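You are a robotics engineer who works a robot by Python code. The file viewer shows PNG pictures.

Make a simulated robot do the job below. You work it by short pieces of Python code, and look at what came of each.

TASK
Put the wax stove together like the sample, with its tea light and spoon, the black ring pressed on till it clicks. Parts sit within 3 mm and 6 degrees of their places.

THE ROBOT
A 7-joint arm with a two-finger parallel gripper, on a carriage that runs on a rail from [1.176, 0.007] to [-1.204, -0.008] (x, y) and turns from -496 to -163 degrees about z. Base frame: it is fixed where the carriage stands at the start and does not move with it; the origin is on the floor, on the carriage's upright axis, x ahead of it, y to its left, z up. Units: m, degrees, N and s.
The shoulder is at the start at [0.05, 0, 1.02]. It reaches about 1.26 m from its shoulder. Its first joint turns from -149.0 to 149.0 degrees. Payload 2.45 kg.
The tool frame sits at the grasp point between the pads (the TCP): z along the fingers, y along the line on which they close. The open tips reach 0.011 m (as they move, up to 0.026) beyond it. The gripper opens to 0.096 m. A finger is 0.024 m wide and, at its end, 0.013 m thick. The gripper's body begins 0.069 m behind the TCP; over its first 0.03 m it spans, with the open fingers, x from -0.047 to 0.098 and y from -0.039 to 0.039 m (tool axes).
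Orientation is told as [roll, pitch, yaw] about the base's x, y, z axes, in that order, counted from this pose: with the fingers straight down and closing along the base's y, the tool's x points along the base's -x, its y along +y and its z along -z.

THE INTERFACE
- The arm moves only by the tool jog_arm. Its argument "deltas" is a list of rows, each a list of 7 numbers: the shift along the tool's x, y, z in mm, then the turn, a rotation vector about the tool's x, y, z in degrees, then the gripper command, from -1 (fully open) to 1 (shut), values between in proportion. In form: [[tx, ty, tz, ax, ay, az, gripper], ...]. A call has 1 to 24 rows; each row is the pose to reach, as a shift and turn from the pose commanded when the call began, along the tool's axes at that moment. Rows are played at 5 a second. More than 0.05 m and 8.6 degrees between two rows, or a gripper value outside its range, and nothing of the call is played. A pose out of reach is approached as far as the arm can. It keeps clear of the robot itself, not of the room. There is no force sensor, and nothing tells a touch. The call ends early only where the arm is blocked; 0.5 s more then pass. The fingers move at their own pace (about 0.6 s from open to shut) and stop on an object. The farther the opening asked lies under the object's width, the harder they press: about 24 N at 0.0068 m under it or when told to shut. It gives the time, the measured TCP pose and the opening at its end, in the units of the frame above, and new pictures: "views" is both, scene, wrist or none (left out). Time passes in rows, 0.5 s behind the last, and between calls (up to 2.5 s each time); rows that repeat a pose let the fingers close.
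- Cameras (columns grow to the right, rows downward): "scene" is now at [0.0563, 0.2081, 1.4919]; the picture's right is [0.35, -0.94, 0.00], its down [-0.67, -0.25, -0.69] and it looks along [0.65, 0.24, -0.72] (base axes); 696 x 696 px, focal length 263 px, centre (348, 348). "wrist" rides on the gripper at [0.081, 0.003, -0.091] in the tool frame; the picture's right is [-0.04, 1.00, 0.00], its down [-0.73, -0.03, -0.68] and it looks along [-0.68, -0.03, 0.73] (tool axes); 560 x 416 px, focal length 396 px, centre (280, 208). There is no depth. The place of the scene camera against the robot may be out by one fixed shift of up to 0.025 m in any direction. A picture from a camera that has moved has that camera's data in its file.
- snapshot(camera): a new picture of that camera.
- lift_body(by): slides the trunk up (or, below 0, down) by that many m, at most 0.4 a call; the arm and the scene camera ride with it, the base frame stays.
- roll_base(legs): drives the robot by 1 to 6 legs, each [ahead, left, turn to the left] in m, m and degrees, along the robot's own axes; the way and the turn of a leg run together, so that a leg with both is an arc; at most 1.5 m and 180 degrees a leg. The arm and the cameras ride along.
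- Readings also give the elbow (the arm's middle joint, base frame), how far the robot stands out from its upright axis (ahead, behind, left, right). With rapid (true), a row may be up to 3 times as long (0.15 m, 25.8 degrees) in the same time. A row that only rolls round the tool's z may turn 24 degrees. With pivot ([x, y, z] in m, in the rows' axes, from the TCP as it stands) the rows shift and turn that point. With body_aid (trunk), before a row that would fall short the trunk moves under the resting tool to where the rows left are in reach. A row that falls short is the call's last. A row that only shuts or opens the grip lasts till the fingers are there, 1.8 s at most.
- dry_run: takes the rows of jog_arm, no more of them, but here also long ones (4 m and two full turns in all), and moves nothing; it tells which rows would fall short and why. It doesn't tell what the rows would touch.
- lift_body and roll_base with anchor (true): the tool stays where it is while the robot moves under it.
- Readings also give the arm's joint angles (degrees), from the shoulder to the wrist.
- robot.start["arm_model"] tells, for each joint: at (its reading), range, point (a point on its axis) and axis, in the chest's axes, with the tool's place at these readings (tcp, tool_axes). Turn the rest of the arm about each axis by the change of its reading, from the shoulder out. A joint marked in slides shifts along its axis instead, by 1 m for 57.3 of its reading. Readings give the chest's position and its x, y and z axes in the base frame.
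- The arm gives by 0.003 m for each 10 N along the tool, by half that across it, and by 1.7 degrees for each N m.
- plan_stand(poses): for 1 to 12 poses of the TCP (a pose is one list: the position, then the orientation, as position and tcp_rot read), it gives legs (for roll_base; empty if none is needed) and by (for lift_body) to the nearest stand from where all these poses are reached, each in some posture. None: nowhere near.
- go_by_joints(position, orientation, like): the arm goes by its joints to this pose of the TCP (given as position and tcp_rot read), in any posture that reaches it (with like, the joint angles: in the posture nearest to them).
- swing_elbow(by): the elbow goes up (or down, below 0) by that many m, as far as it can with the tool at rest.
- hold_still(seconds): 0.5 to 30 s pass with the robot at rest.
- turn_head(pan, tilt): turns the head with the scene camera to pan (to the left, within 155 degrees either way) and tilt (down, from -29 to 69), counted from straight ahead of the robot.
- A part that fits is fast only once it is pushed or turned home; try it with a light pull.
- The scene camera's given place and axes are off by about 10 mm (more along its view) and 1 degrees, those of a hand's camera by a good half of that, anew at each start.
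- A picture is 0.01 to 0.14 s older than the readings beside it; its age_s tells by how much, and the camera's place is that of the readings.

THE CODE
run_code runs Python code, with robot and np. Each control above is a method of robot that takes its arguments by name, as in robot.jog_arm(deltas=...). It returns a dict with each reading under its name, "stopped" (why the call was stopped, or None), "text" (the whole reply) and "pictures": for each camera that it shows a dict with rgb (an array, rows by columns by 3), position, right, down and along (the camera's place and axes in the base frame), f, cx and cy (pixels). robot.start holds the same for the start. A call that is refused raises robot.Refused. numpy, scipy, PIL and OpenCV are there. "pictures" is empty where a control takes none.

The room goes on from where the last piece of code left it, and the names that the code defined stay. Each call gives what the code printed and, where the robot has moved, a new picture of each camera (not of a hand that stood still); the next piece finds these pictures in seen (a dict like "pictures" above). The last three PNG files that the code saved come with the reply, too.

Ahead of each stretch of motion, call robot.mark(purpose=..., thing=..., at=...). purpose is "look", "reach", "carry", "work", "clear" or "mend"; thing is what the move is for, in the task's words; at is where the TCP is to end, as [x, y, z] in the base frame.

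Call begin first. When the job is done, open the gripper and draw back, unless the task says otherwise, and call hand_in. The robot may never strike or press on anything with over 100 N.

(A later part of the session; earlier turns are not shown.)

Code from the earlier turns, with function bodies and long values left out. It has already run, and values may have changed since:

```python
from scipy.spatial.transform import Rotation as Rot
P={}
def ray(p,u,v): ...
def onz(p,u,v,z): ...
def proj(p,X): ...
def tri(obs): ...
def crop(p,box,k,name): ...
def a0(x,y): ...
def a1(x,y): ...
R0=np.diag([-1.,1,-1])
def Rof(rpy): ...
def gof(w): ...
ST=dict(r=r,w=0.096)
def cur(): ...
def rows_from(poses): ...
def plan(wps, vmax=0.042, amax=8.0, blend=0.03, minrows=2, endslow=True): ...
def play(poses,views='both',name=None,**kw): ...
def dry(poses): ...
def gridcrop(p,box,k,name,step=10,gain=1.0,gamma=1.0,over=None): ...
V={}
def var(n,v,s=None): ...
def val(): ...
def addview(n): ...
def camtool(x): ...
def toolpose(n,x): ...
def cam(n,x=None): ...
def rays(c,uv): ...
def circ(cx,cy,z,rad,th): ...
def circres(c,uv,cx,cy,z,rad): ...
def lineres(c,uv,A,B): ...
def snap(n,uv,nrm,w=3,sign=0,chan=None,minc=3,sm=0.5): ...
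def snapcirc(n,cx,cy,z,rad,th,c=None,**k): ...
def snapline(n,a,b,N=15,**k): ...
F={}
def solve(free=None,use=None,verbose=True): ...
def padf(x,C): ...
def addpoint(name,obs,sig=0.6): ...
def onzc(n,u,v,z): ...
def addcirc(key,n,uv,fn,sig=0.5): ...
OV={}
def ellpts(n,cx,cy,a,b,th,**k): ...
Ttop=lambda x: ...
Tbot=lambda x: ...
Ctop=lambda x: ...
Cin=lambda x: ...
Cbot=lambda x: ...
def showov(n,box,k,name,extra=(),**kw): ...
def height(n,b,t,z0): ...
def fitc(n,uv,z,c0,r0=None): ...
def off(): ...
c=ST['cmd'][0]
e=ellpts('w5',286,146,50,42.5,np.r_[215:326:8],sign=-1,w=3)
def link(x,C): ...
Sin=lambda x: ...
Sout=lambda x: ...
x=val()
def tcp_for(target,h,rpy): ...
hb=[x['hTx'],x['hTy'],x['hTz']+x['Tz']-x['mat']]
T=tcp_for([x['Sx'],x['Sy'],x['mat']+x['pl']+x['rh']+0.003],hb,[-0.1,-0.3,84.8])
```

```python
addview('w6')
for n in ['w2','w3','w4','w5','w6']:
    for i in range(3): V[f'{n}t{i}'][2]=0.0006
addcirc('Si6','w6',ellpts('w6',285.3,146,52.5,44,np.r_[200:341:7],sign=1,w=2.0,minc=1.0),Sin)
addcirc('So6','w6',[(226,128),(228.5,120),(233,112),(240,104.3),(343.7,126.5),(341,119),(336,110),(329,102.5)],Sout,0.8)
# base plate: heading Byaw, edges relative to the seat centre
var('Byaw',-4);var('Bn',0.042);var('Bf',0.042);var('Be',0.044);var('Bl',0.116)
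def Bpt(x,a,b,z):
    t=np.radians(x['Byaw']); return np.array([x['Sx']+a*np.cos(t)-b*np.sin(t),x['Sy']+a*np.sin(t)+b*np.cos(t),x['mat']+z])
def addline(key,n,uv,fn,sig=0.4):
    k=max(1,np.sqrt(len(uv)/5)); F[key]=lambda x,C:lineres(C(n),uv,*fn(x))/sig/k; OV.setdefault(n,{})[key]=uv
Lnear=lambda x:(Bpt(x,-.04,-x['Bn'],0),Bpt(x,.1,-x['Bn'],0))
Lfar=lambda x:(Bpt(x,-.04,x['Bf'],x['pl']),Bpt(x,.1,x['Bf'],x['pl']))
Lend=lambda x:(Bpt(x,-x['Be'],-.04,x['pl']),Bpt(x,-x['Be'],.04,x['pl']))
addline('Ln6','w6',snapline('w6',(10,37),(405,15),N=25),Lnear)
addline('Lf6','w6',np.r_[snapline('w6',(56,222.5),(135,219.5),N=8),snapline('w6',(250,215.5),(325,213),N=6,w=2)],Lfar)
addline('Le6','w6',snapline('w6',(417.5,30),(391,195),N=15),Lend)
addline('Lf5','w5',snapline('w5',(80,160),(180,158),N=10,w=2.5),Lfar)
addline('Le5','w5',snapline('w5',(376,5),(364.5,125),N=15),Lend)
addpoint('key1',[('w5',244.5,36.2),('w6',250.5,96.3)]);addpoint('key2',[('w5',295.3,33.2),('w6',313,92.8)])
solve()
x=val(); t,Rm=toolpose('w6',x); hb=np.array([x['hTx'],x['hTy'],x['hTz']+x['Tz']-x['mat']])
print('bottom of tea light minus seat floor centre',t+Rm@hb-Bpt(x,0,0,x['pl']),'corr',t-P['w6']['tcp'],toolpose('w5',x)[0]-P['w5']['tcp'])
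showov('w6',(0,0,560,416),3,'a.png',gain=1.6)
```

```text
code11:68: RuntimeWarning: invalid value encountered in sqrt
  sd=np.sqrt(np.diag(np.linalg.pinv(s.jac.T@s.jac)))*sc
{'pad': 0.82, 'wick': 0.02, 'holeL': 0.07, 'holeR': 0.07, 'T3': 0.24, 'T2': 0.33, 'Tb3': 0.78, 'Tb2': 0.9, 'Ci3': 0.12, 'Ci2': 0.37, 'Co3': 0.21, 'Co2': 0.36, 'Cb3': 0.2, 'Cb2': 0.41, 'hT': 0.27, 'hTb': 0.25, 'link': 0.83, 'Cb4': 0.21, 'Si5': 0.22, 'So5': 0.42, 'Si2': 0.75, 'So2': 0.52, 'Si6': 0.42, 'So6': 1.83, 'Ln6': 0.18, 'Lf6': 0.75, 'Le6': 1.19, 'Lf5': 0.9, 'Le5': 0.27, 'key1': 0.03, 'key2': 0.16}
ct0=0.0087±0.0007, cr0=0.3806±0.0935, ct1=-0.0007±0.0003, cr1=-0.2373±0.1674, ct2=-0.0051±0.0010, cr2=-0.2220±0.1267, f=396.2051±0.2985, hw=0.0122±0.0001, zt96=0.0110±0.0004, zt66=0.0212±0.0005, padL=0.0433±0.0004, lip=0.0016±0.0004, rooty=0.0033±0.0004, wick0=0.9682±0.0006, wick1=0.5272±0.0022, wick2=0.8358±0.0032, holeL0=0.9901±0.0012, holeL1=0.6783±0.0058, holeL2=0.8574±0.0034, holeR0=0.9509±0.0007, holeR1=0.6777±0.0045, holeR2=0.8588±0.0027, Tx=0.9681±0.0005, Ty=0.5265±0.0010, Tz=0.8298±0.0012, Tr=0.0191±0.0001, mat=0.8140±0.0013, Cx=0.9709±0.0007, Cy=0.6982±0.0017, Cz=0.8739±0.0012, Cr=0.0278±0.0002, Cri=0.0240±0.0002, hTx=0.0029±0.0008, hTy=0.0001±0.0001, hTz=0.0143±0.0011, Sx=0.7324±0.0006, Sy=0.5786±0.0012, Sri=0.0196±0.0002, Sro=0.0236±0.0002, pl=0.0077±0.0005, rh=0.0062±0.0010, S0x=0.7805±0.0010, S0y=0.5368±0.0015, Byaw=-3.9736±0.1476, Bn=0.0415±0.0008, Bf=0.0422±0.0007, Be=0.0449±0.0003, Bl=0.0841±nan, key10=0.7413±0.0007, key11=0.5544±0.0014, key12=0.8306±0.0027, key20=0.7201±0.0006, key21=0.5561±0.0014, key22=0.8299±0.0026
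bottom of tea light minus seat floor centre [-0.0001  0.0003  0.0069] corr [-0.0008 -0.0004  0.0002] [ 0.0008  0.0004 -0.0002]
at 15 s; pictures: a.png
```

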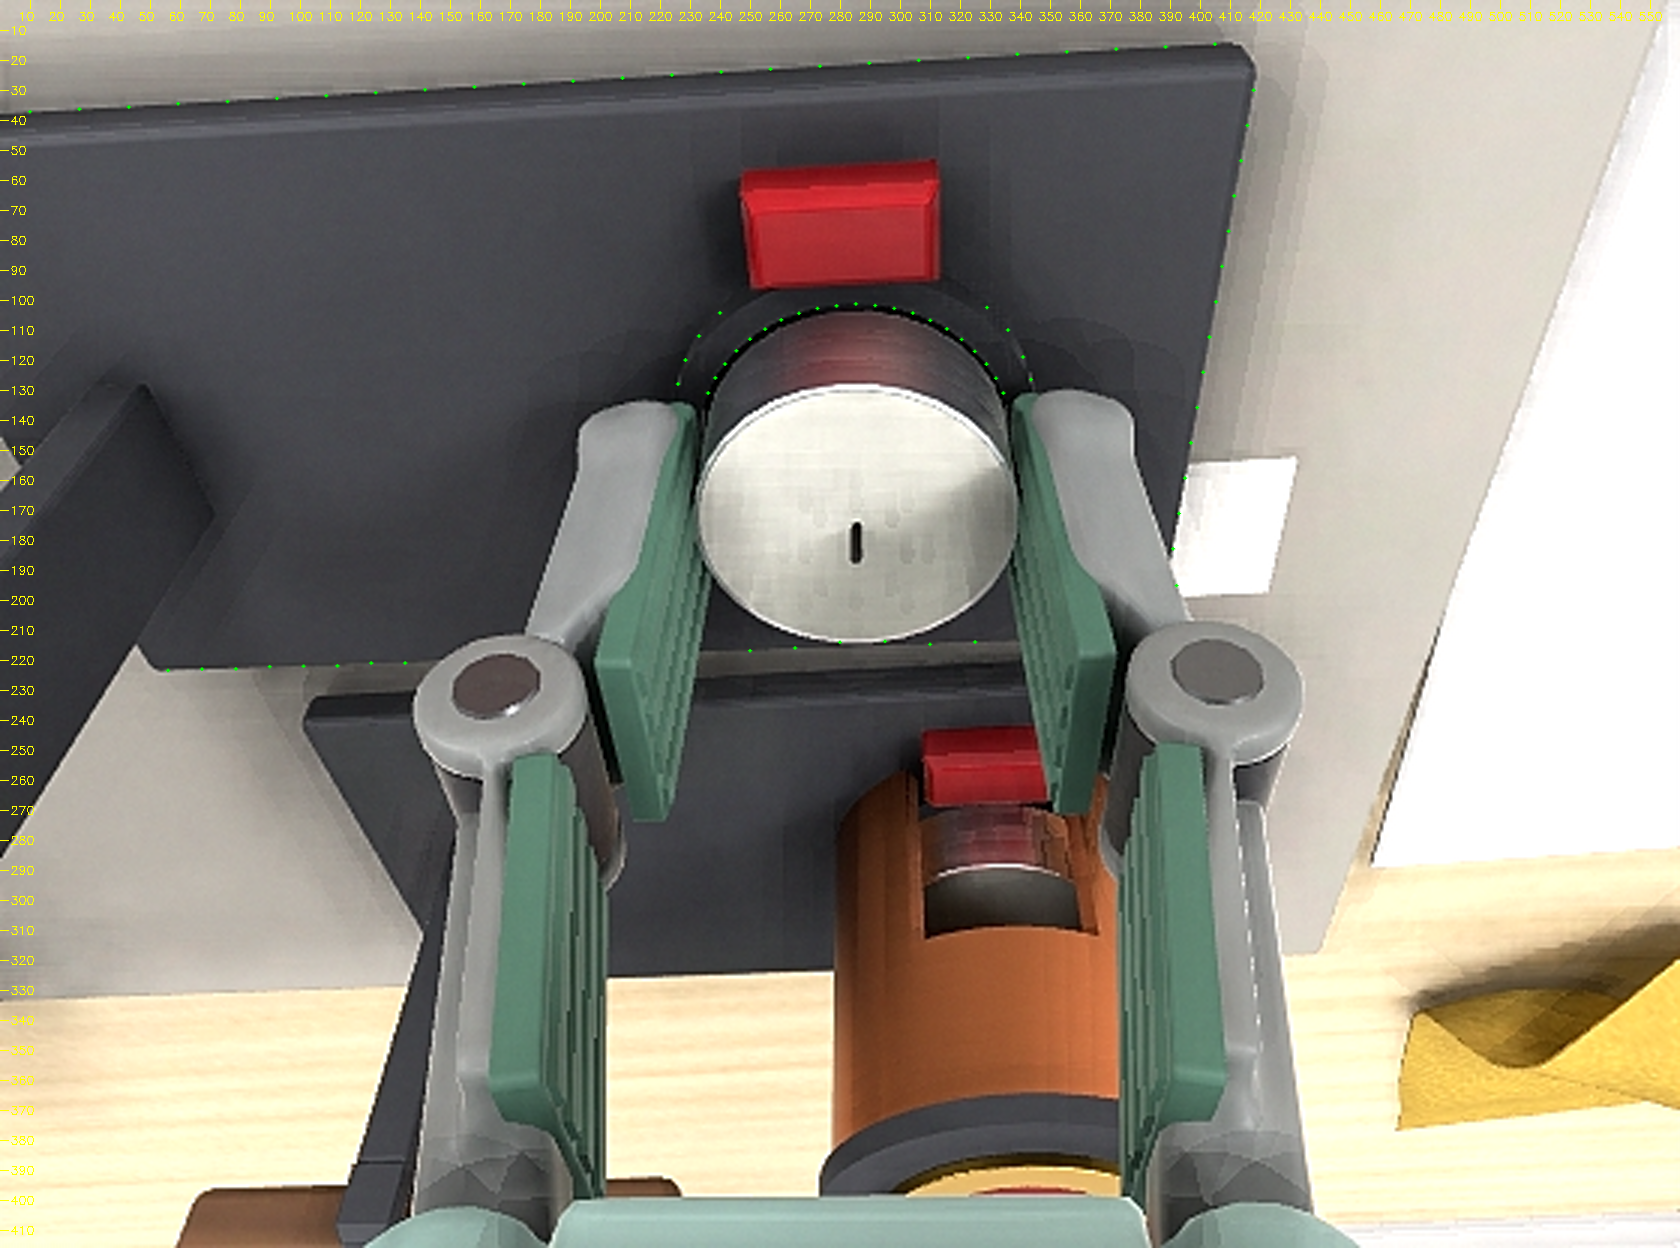

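```python
del V['Bl']
c=ST['cmd'][0]
r=play(plan([(c+[0,-0.0002,-0.0066],[0,0,85],0.033)],vmax=0.01),name='7')
gridcrop(P['w7'],(205,30,365,220),7,'a.png',gain=1.6)
```

```text
t 15.8 pos [0.7329, 0.5804, 0.8543] rot [0.0, -0.3, 84.8] open 0.038 J [-72.3, 94.8, 4.3, 4.3, 0.0, -94.5, -12.7] cmd [0.732  0.5819 0.8532] chest z 1.0199
at 16 s; pictures: scene, wrist, a.png
```

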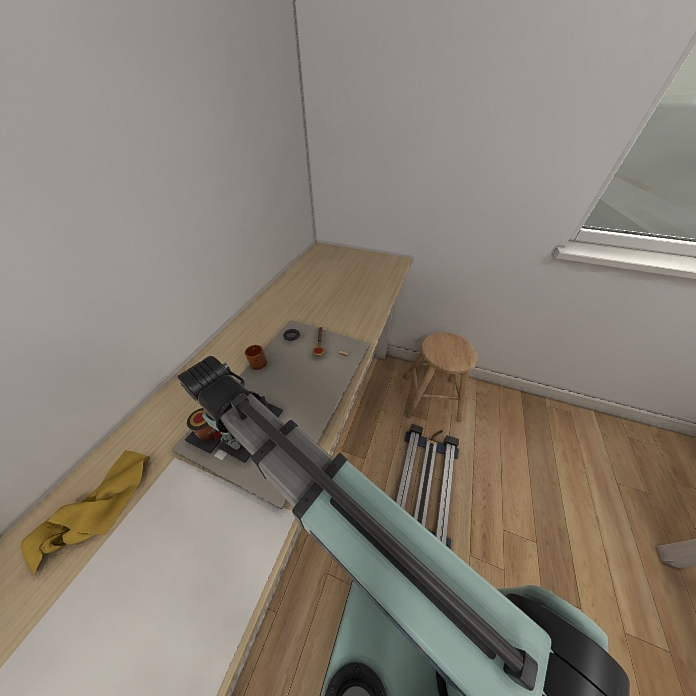

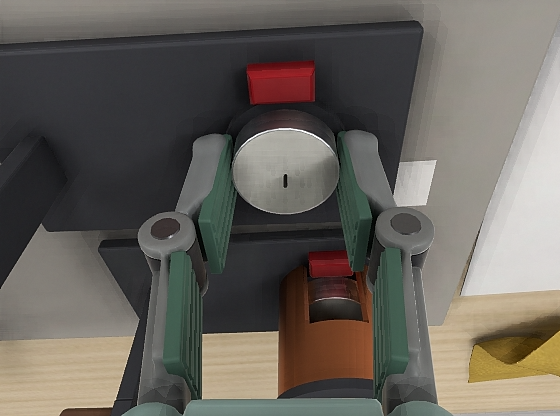

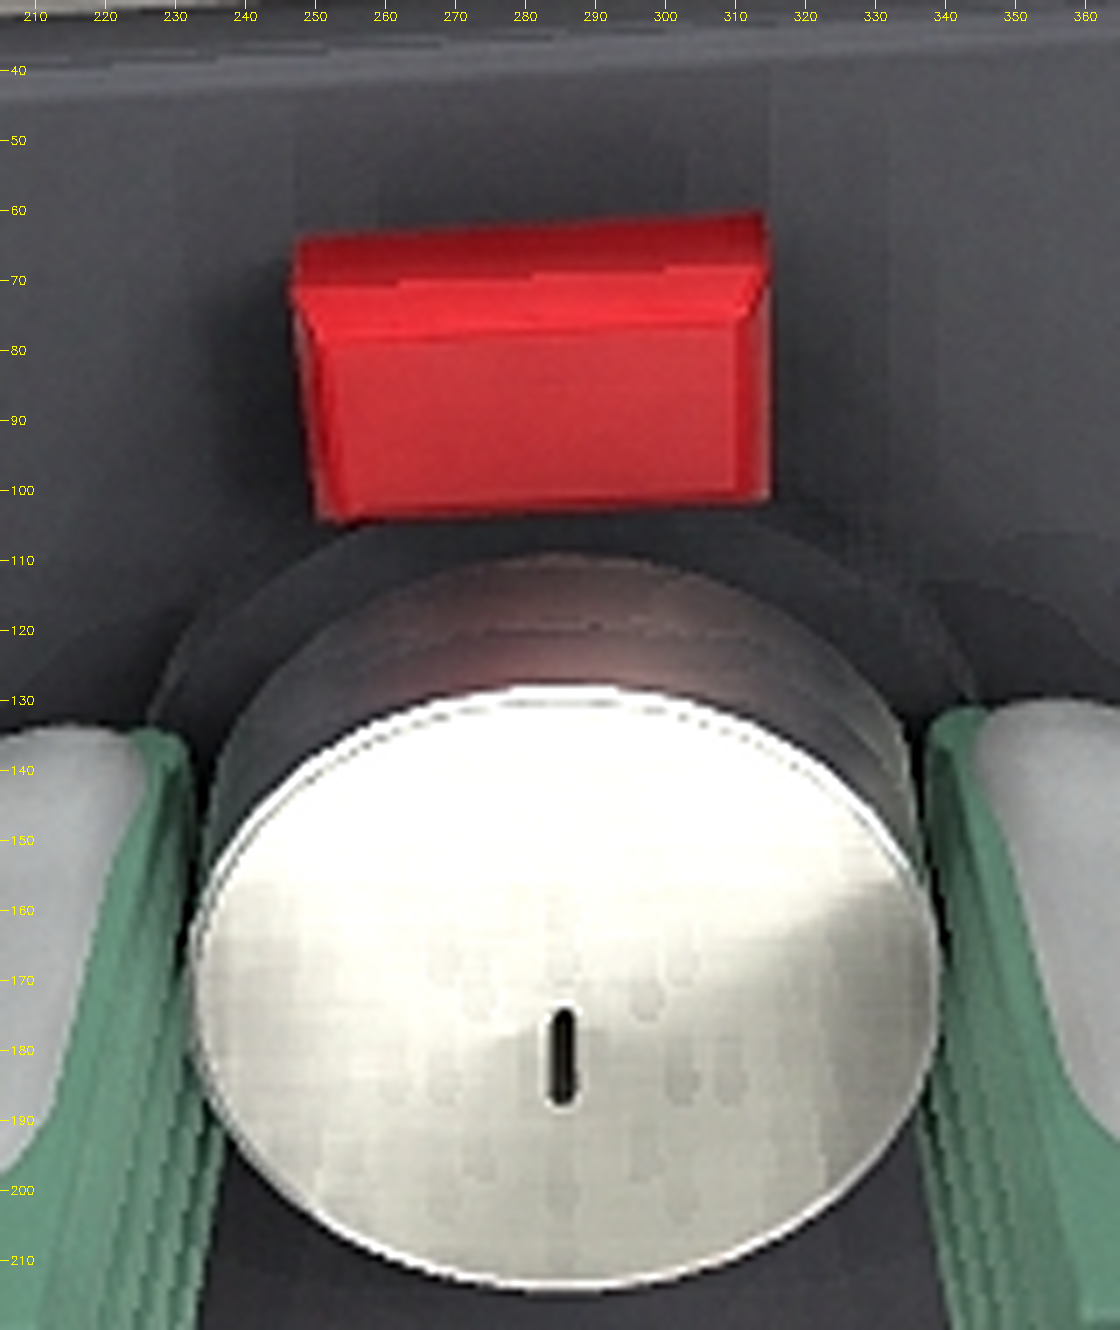

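```python
c,Rc=ST['cmd']
robot.mark(purpose='clear',thing='tea light',at=[0.732,0.582,0.94])
ps=[(c,Rc,0.046),(c,Rc,0.052),(c+[0,0,0.002],Rc,0.054)]
sv=dict(ST); ST['cmd']=(ps[-1][0],Rc); ST['w']=0.054
ps2=plan([([0.734,0.582,0.955],[0,0,85],0.06),([0.92,0.69,0.955],[0,0,-25],0.09),([0.957,0.712,0.915],[0,0,-45],0.09)],vmax=0.04,amax=8.3,blend=0.035)
ST.update(sv); allp=ps+ps2; print(len(allp))
for q in allp: print(q[0],np.round(Rot.from_matrix(q[1]@R0.T).as_euler('xyz',degrees=True)[2],1),round(q[2],3))
```

```text
23
[0.732  0.5819 0.8532] 85.0 0.046
[0.732  0.5819 0.8532] 85.0 0.052
[0.732  0.5819 0.8552] 85.0 0.054
[0.7323 0.5819 0.8689] 85.0 0.055
[0.7329 0.5819 0.8981] 85.0 0.057
[0.736  0.5833 0.9367] 83.6 0.059
[0.75   0.5913 0.9524] 75.5 0.062
[0.7637 0.5992 0.955 ] 67.4 0.065
[0.7774 0.6072 0.955 ] 59.3 0.067
[0.7911 0.6151 0.955 ] 51.3 0.069
[0.8047 0.6231 0.955 ] 43.2 0.071
[0.8184 0.631  0.955 ] 35.1 0.074
[0.8321 0.639  0.955 ] 27.0 0.076
[0.8458 0.6469 0.955 ] 18.9 0.078
[0.8594 0.6548 0.955 ] 10.8 0.08
[0.8731 0.6628 0.955 ] 2.7 0.082
[0.8868 0.6707 0.955 ] -5.4 0.085
[0.9005 0.6787 0.9544] -13.5 0.087
[0.9144 0.6868 0.9513] -21.5 0.089
[0.9287 0.6952 0.944 ] -29.6 0.09
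[0.9435 0.704  0.9296] -37.7 0.09
[0.9533 0.7098 0.919 ] -43.0 0.09
[0.957 0.712 0.915] -45.0 0.09
at 16 s; pictures: none, as the robot has not moved
```

```python
robot.mark(purpose='clear',thing='tea light',at=[0.732,0.582,0.915])
ps=[(c,Rc,0.046),(c,Rc,0.052)]+[(c+[0,0,dz],Rc,w) for dz,w in [(0.004,0.054),(0.018,0.057),(0.04,0.06),(0.056,0.062),(0.062,0.064)]]
r=play(ps,name='8')
gridcrop(P['w8'],(0,0,560,416),3,'a.png',step=20,gain=1.4)
```

```text
t 18.1 pos [0.7331, 0.5816, 0.9158] rot [-0.1, -0.3, 84.8] open 0.0634 J [-72.4, 100.4, 4.5, 4.5, 0.0, -100.0, -12.6] cmd [0.732  0.5819 0.9152] chest z 1.0198
at 18 s; pictures: scene, wrist, a.png
```

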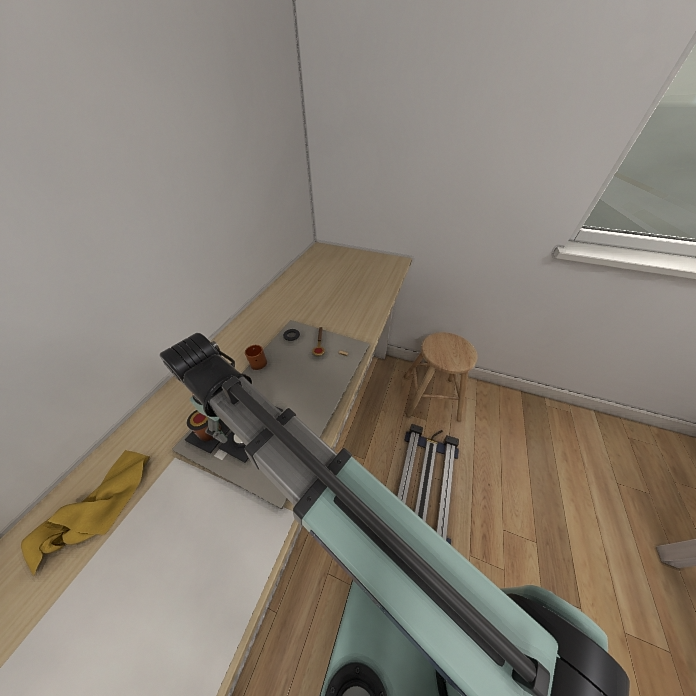

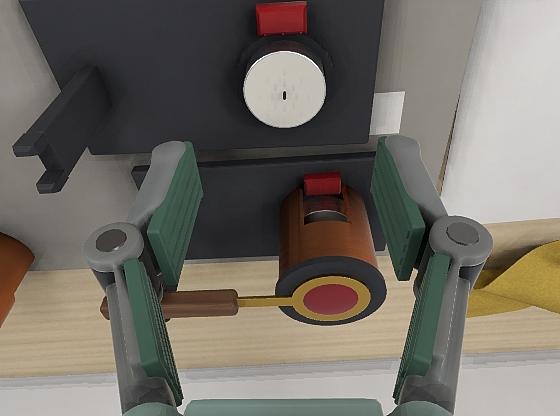

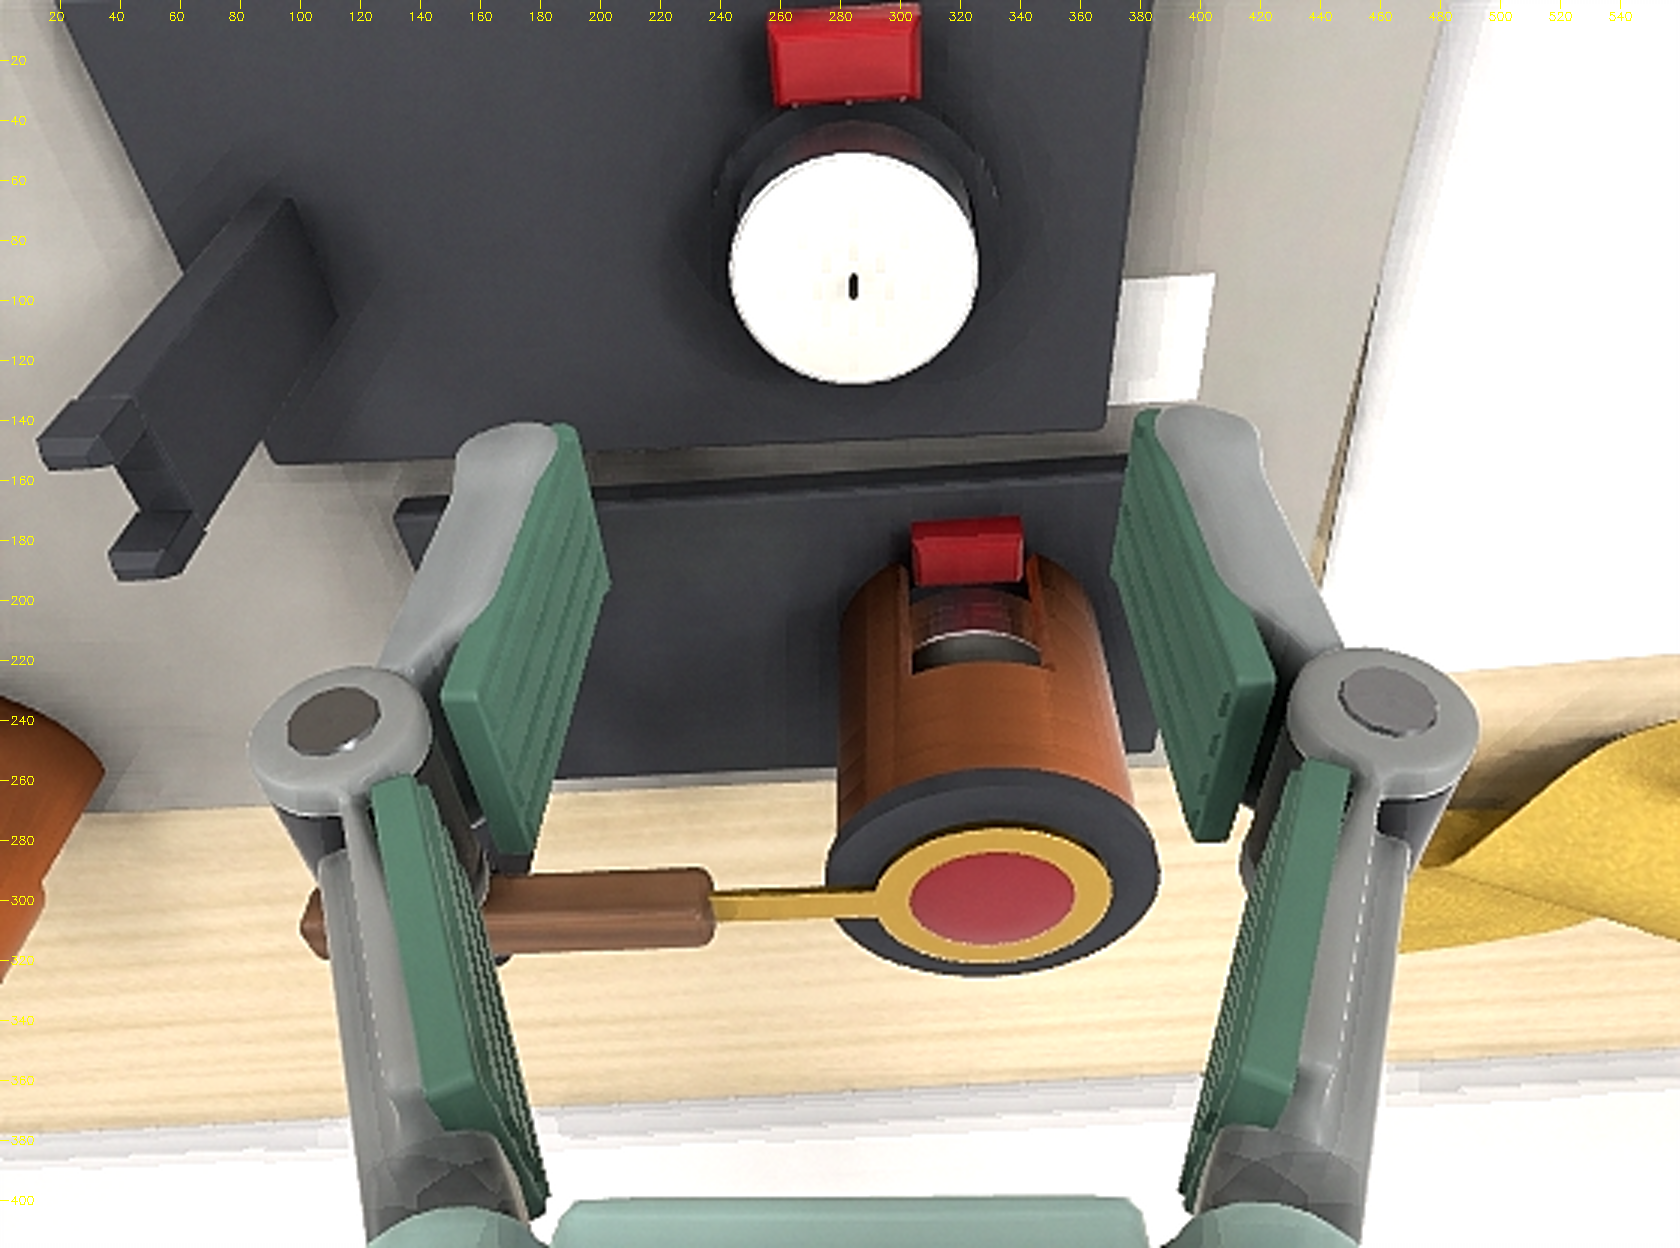

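```python
robot.mark(purpose='reach',thing='copper sleeve of the wax stove',at=[0.971,0.698,0.864])
ps=plan([([0.755,0.595,0.955],[0,0,73],0.068),([0.92,0.69,0.955],[0,0,-25],0.086),([0.957,0.712,0.915],[0,0,-45],0.086)],vmax=0.04,amax=8.3,blend=0.03)
print(len(ps))
r=play(ps,name='9')
gridcrop(P['w9'],(0,0,560,416),3,'a.png',step=20,gain=1.3)
```

```text
18
t 22.2 pos [0.9575, 0.71, 0.9146] rot [-0.3, 0.2, -44.9] open 0.0858 J [-60.0, 97.7, 10.5, 10.5, 0.2, -97.9, 104.8] cmd [0.957 0.712 0.915] chest z 1.0198
at 22 s; pictures: scene, wrist, a.png
```

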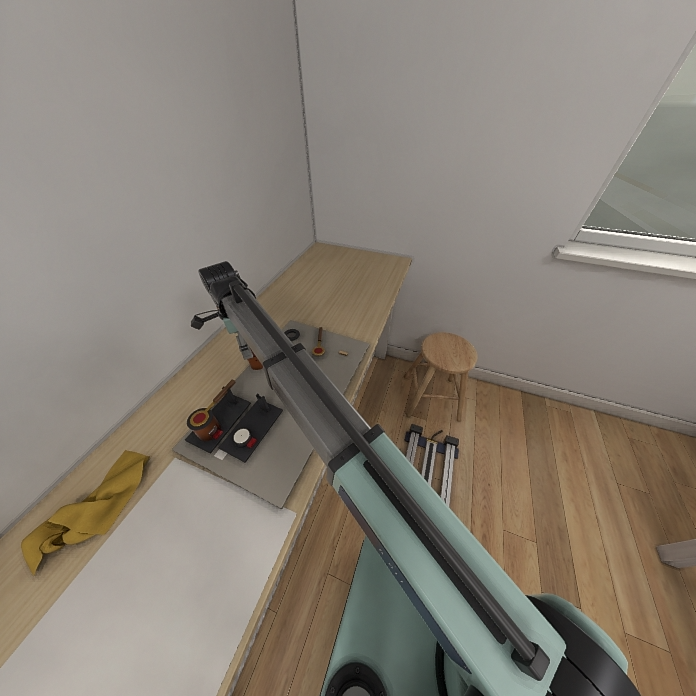

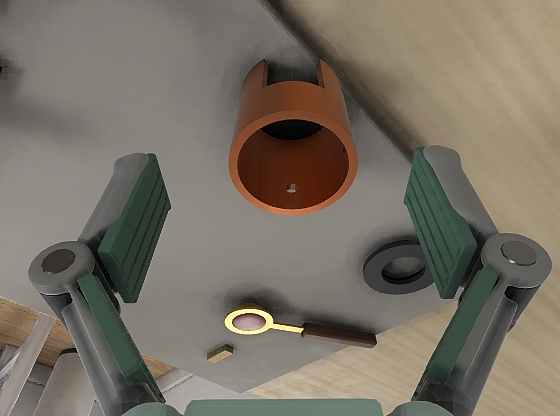

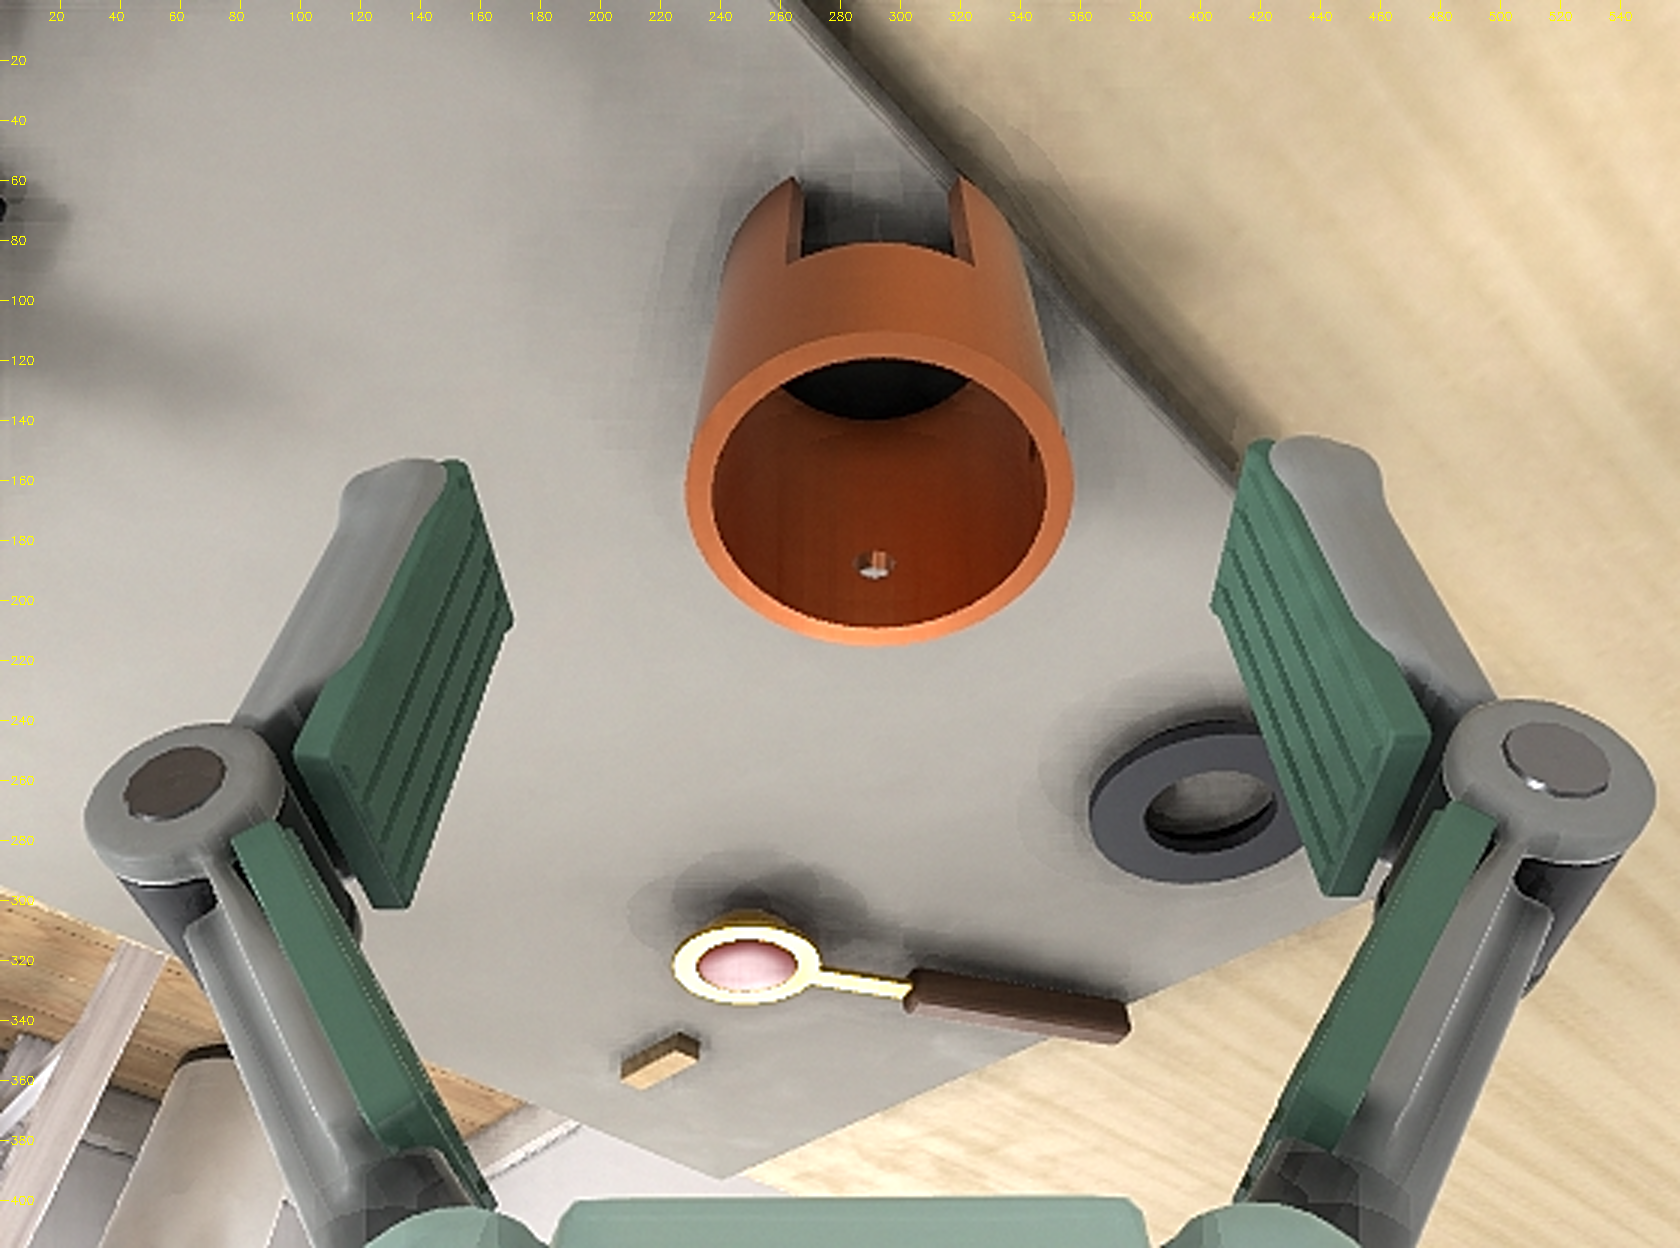

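```python
def addview(n):
    for i in range(3): var(f'{n}t{i}',0,0.0006); var(f'{n}r{i}',0,0.06)
for n in ['w8','w9']: addview(n)
addcirc('Ci9','w9',ellpts('w9',293,164.2,56,45,np.r_[0:360:10],sign=1,chan=[1,0,0],w=3),Cin)
addcirc('Co9','w9',ellpts('w9',293.2,163,64.7,52.3,np.r_[-10:191:10],sign=-1,chan=[1,0,-1],w=3),Ctop)
gridcrop(P['w9'],(220,45,370,225),7,'a.png',gain=1.4,over=[(OV['w9']['Ci9'],(0,255,0)),(OV['w9']['Co9'],(0,255,0))])
gridcrop(P['w9'],(200,225,450,375),6,'b.png',gain=1.3)
gridcrop(P['w3'],(40,260,115,335),10,'c.png',gain=1.8)
```

```text
at 22 s; pictures: a.png, b.png, c.png
```

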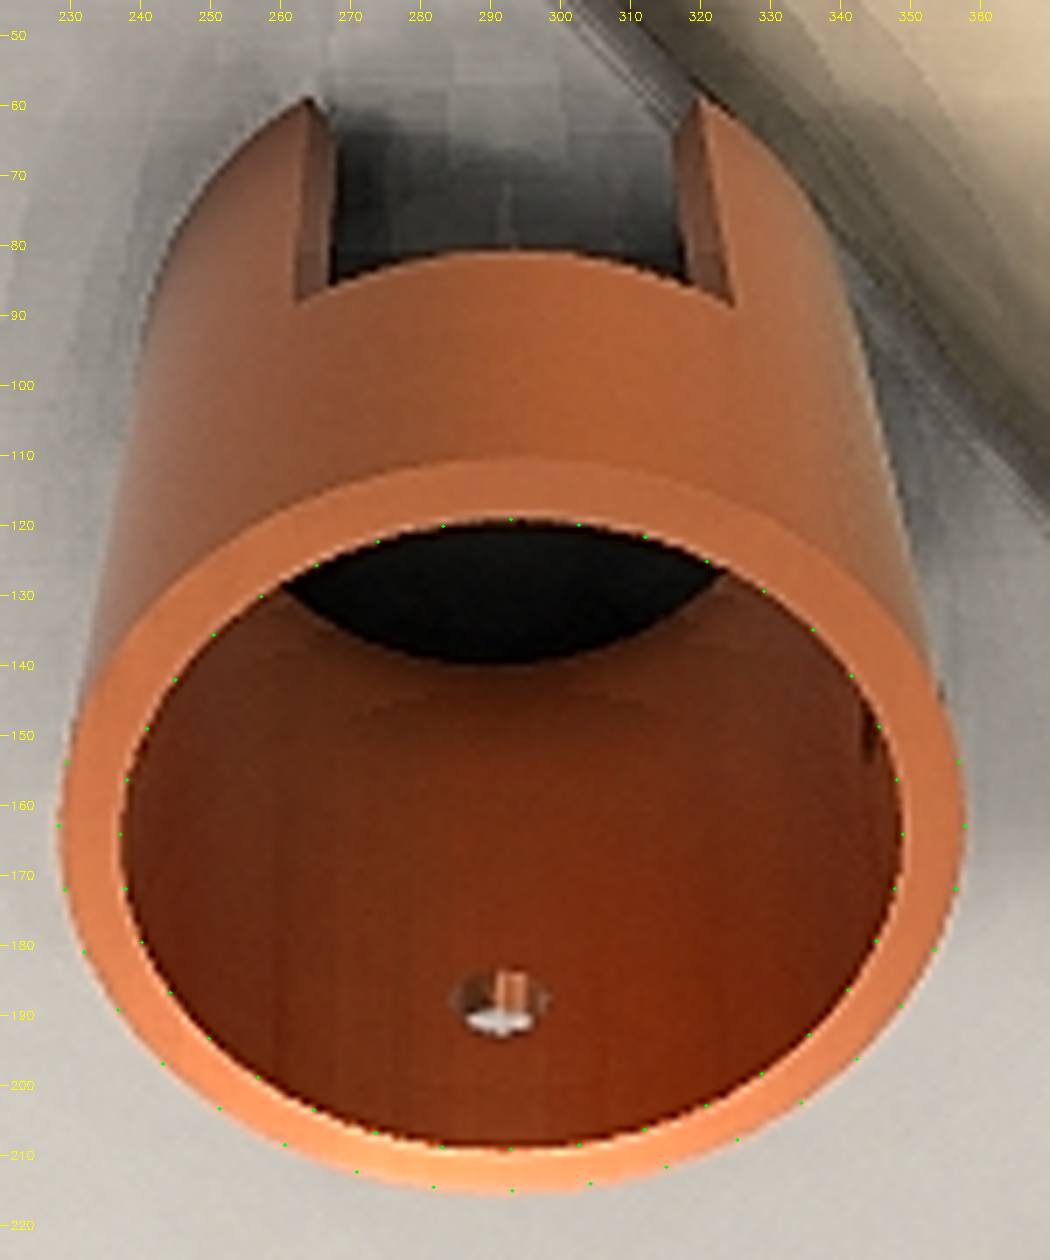

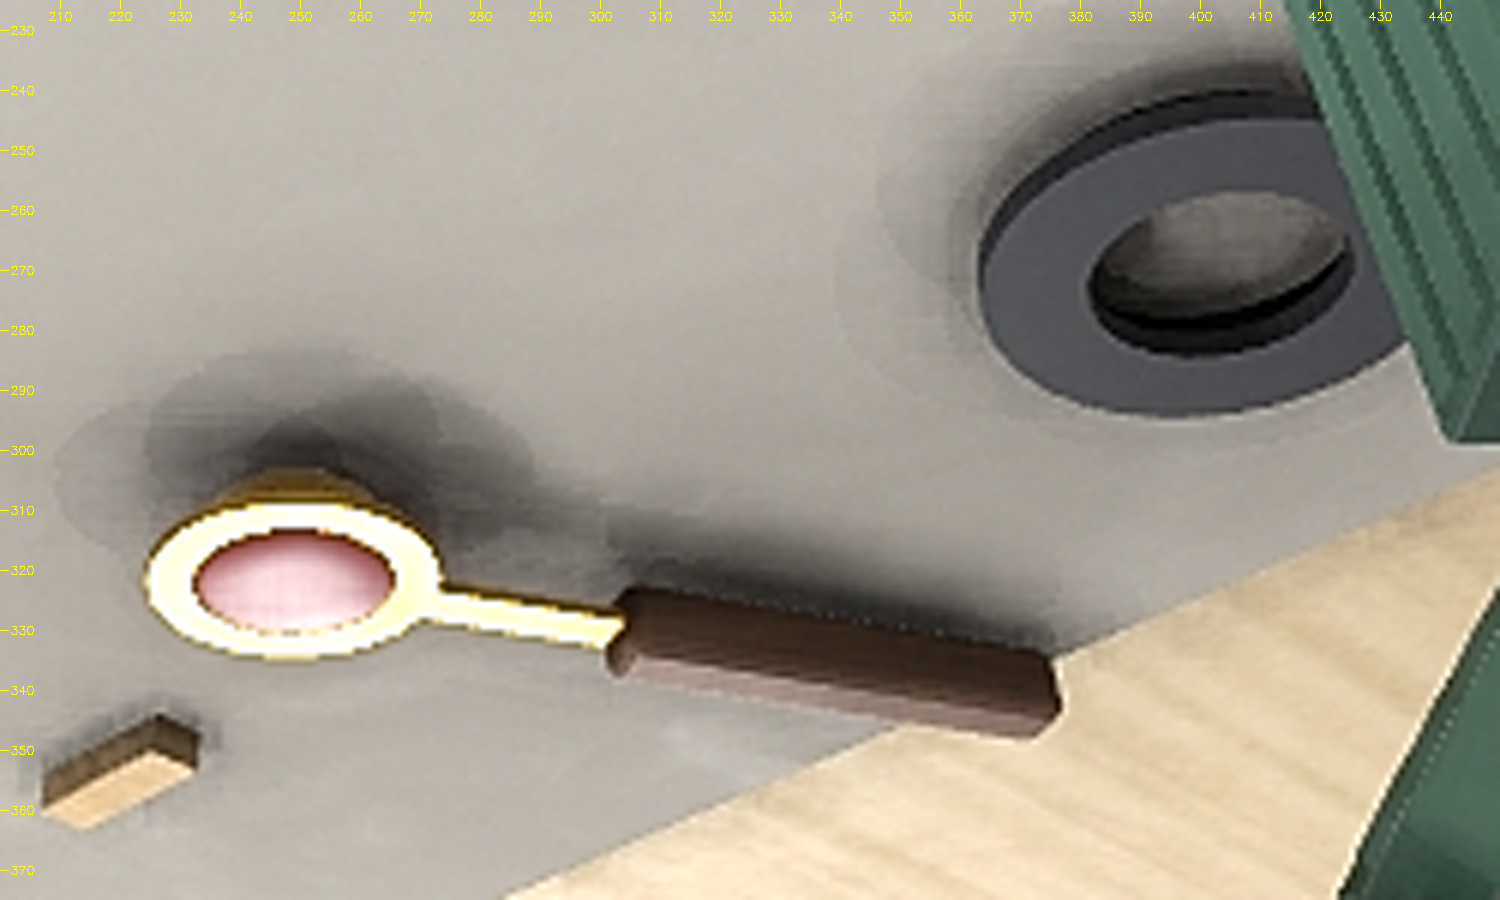

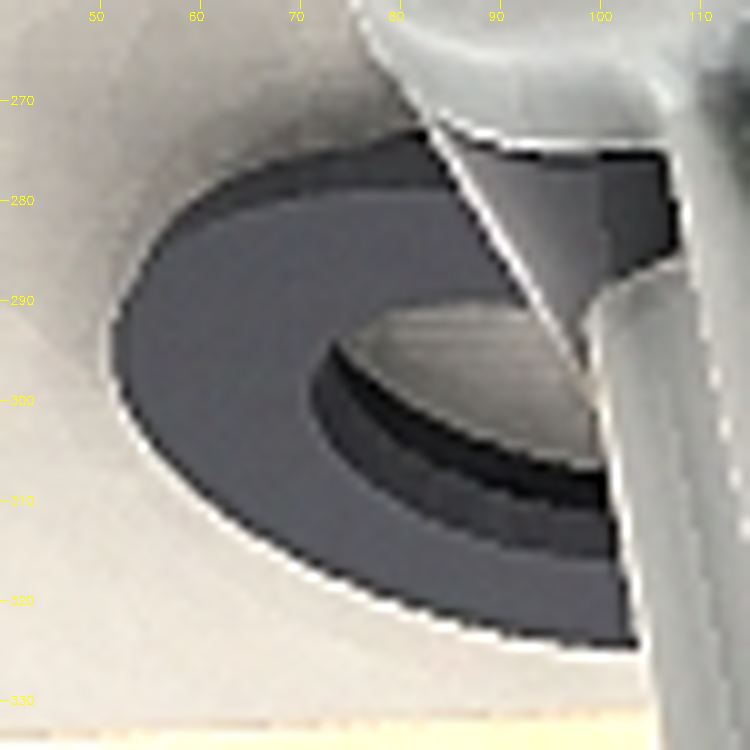

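```python
var('Cyaw',136);var('Cda',30);var('Cdh',0.032)
def doorpts(cx,cy,z0,yaw,x,up=1):
    out=[]
    for s in (1,-1):
        t=np.radians(yaw+s*x['Cda'])
        out+=[[cx+x['Cr']*np.cos(t),cy+x['Cr']*np.sin(t),z0],[cx+x['Cr']*np.cos(t),cy+x['Cr']*np.sin(t),z0+up*x['Cdh']]]
    return np.array(out)
D9=np.array([(264.5,58.5),(262,88.5),(320,58),(325,89)])
F['door9']=lambda x,C:(proj(C('w9'),doorpts(x['Cx'],x['Cy'],x['mat'],x['Cyaw'],x))-D9)/0.6
addcirc('Cbi9','w9',[(291,139.8),(280,138.6),(302,138.4),(270,134.6),(312,134.3)],lambda x:(x['Cx'],x['Cy'],x['mat'],x['Cri']),0.7)
addcirc('Cd9','w9',[(293,80.6),(280,81.7),(306,82),(270,84.6),(316,85)],lambda x:(x['Cx'],x['Cy'],x['mat']+x['Cdh'],x['Cr']),0.7)
X=onzc('w9',403.8,270.3,0.825);print(X,onzc('w4',66.5,359.5,0.825))
var('Rx',X[0]);var('Ry',X[1]);var('Rh',0.011);var('Rr',0.03);var('Rri',0.016);var('Rfl',0.005);var('Rsp',0.0235)
Rtop=lambda x:(x['Rx'],x['Ry'],x['mat']+x['Rh'],x['Rr']); Rin=lambda x:(x['Rx'],x['Ry'],x['mat']+x['Rh'],x['Rri'])
Rlow=lambda x:(x['Rx'],x['Ry'],x['mat']+x['Rh']-x['Rfl'],x['Rr']); Rspig=lambda x:(x['Rx'],x['Ry'],x['mat'],x['Rsp'])
addcirc('Ro9','w9',[(364.3,280),(370,288),(380,292.8),(396,294.8),(410,293.2),(422,289.3),(433,283.5),(370,260),(380,252),(395,246),(410,244.2)],Rtop,0.6)
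addcirc('Ri9','w9',[(381.3,273),(385,280.5),(398,284.2),(412,281.6),(422,275),(425.7,267.5),(420,259.3),(408,256.8),(396,259.3),(386,265.3)],Rin,0.6)
addcirc('Rl9','w9',[(370,255.3),(380,247.3),(395,241.5),(408,239.8)],Rlow,0.6)
addcirc('Ro4','w4',[(15.5,352),(22,360.5),(35,368.7),(55,376.3),(80,380.3),(100,379),(112,372.7),(30,337.5),(45,336.2),(65,338),(85,343),(100,349.5),(112,358.5)],Rtop,0.6)
addcirc('Ri4','w4',[(39,355.5),(45,363.7),(58,369.3),(75,371.8),(88,369.8),(94,363.5),(88,355.7),(75,350),(60,347.4),(48,348.3)],Rin,0.6)
addcirc('Rl4','w4',[(30,332.3),(48,329.7),(65,331.3),(85,336.3),(100,342.3)],Rlow,0.6)
addcirc('Rs4','w4',[(45,328),(60,326),(75,327.6),(90,332.3),(102,339)],Rspig,0.6)
addcirc('Ro3','w3',[(51,295),(55,304.5),(65,313.3),(80,320.5),(100,324.8),(65,280.5),(80,278.8)],Rtop,0.6)
addcirc('Ri3','w3',[(71,299),(75,306.7),(85,312.7),(98,315.8),(80,290.8),(90,290)],Rin,0.6)
# seated tea light and plate in w8
var('T2x',0.732);var('T2y',0.579);var('T2z',0.8375)
addcirc('T8','w8',ellpts('w8',284.5,89,41.5,39,np.r_[0:360:10],sign=-1,w=2.5),lambda x:(x['T2x'],x['T2y'],x['T2z'],x['Tr']))
addline('Lf8','w8',np.r_[snapline('w8',(96,154.3),(145,152.5),N=6,w=2.5),snapline('w8',(205,150),(360,143.2),N=12,w=2)],Lfar)
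addline('Le8','w8',snapline('w8',(384,5),(369.5,130),N=15),Lend)
addpoint('key1',[('w5',244.5,36.2),('w6',250.5,96.3),('w8',258.7,35.8)]);addpoint('key2',[('w5',295.3,33.2),('w6',313,92.8),('w8',306.7,33)])
F.pop('So6')
solve()
```

```text
[1.1216 0.6647 0.825 ] [1.1226 0.656  0.825 ]
{'pad': 0.91, 'wick': 0.0, 'holeL': 0.07, 'holeR': 0.06, 'T3': 0.24, 'T2': 0.32, 'Tb3': 0.86, 'Tb2': 1.04, 'Ci3': 0.13, 'Ci2': 0.37, 'Co3': 0.21, 'Co2': 0.37, 'Cb3': 0.24, 'Cb2': 0.41, 'hT': 0.32, 'hTb': 0.25, 'link': 0.85, 'Cb4': 0.22, 'Si5': 0.13, 'So5': 0.28, 'Si2': 0.65, 'So2': 0.51, 'Si6': 0.24, 'Ln6': 0.16, 'Lf6': 0.77, 'Le6': 1.2, 'Lf5': 0.9, 'Le5': 0.21, 'key1': 0.23, 'key2': 0.29, 'Ci9': 0.15, 'Co9': 0.14, 'door9': 0.46, 'Cbi9': 0.39, 'Cd9': 0.28, 'Ro9': 0.77, 'Ri9': 0.64, 'Rl9': 0.97, 'Ro4': 0.91, 'Ri4': 0.31, 'Rl4': 0.84, 'Rs4': 0.51, 'Ro3': 0.22, 'Ri3': 0.35, 'T8': 0.14, 'Lf8': 0.32, 'Le8': 0.07}
ct0=0.0081±0.0006, cr0=0.3782±0.0655, ct1=-0.0007±0.0003, cr1=-0.2329±0.1002, ct2=-0.0044±0.0008, cr2=-0.2562±0.1029, f=396.1916±0.2970, hw=0.0121±0.0001, zt96=0.0110±0.0004, zt66=0.0211±0.0004, padL=0.0430±0.0003, lip=0.0013±0.0003, rooty=0.0030±0.0003, wick0=0.9683±0.0006, wick1=0.5285±0.0020, wick2=0.8342±0.0031, holeL0=0.9902±0.0011, holeL1=0.6804±0.0057, holeL2=0.8559±0.0033, holeR0=0.9508±0.0006, holeR1=0.6798±0.0043, holeR2=0.8573±0.0025, Tx=0.9682±0.0004, Ty=0.5279±0.0005, Tz=0.8282±0.0008, Tr=0.0192±0.0001, mat=0.8121±0.0008, Cx=0.9709±0.0005, Cy=0.7006±0.0005, Cz=0.8723±0.0008, Cr=0.0280±0.0001, Cri=0.0242±0.0001, hTx=0.0018±0.0005, hTy=0.0000±0.0001, hTz=0.0156±0.0007, Sx=0.7328±0.0004, Sy=0.5804±0.0009, Sri=0.0199±0.0002, Sro=0.0237±0.0002, pl=0.0076±0.0005, rh=0.0060±0.0010, S0x=0.7796±0.0009, S0y=0.5386±0.0011, Byaw=-3.9609±0.1235, Bn=0.0423±0.0007, Bf=0.0424±0.0006, Be=0.0453±0.0003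, key10=0.7419±0.0005, key11=0.5562±0.0011, key12=0.8277±0.0022, key20=0.7204±0.0004, key21=0.5578±0.0011, key22=0.8272±0.0022, Cyaw=133.1443±0.3574, Cda=30.0341±0.3336, Cdh=0.0338±0.0004, Rx=1.1261±0.0007, Ry=0.6618±0.0006, Rh=0.0097±0.0003, Rr=0.0300±0.0002, Rri=0.0165±0.0001, Rfl=0.0039±0.0002, Rsp=0.0242±0.0005, T2x=0.7330±0.0004, T2y=0.5790±0.0008, T2z=0.8388±0.0012
at 22 s; pictures: none, as the robot has not moved
```

```python
OFF=np.array([0.0009,-0.001,0.0001])
x=val(); G=np.array([x['Cx'],x['Cy'],0.863])
robot.mark(purpose='reach',thing='copper sleeve of the wax stove',at=G.round(4).tolist())
ps=plan([(G-OFF+[0,0,0.028],[0,0,-47],0.076),(G-OFF,[0,0,-47],0.068)],vmax=0.022,blend=0.012)
ps+=[(ps[-1][0],ps[-1][1],0.047)]*3
r=play(ps,name='10')
gridcrop(P['w10'],(140,80,440,400),4,'a.png',gain=1.3)
```

```text
t 24.7 pos [0.972, 0.6996, 0.8637] rot [-0.1, 0.1, -46.9] open 0.056 J [-58.8, 94.2, 10.3, 10.3, 0.2, -94.3, 105.6] cmd [0.97   0.7016 0.8629] chest z 1.0198
at 25 s; pictures: scene, wrist, a.png
```

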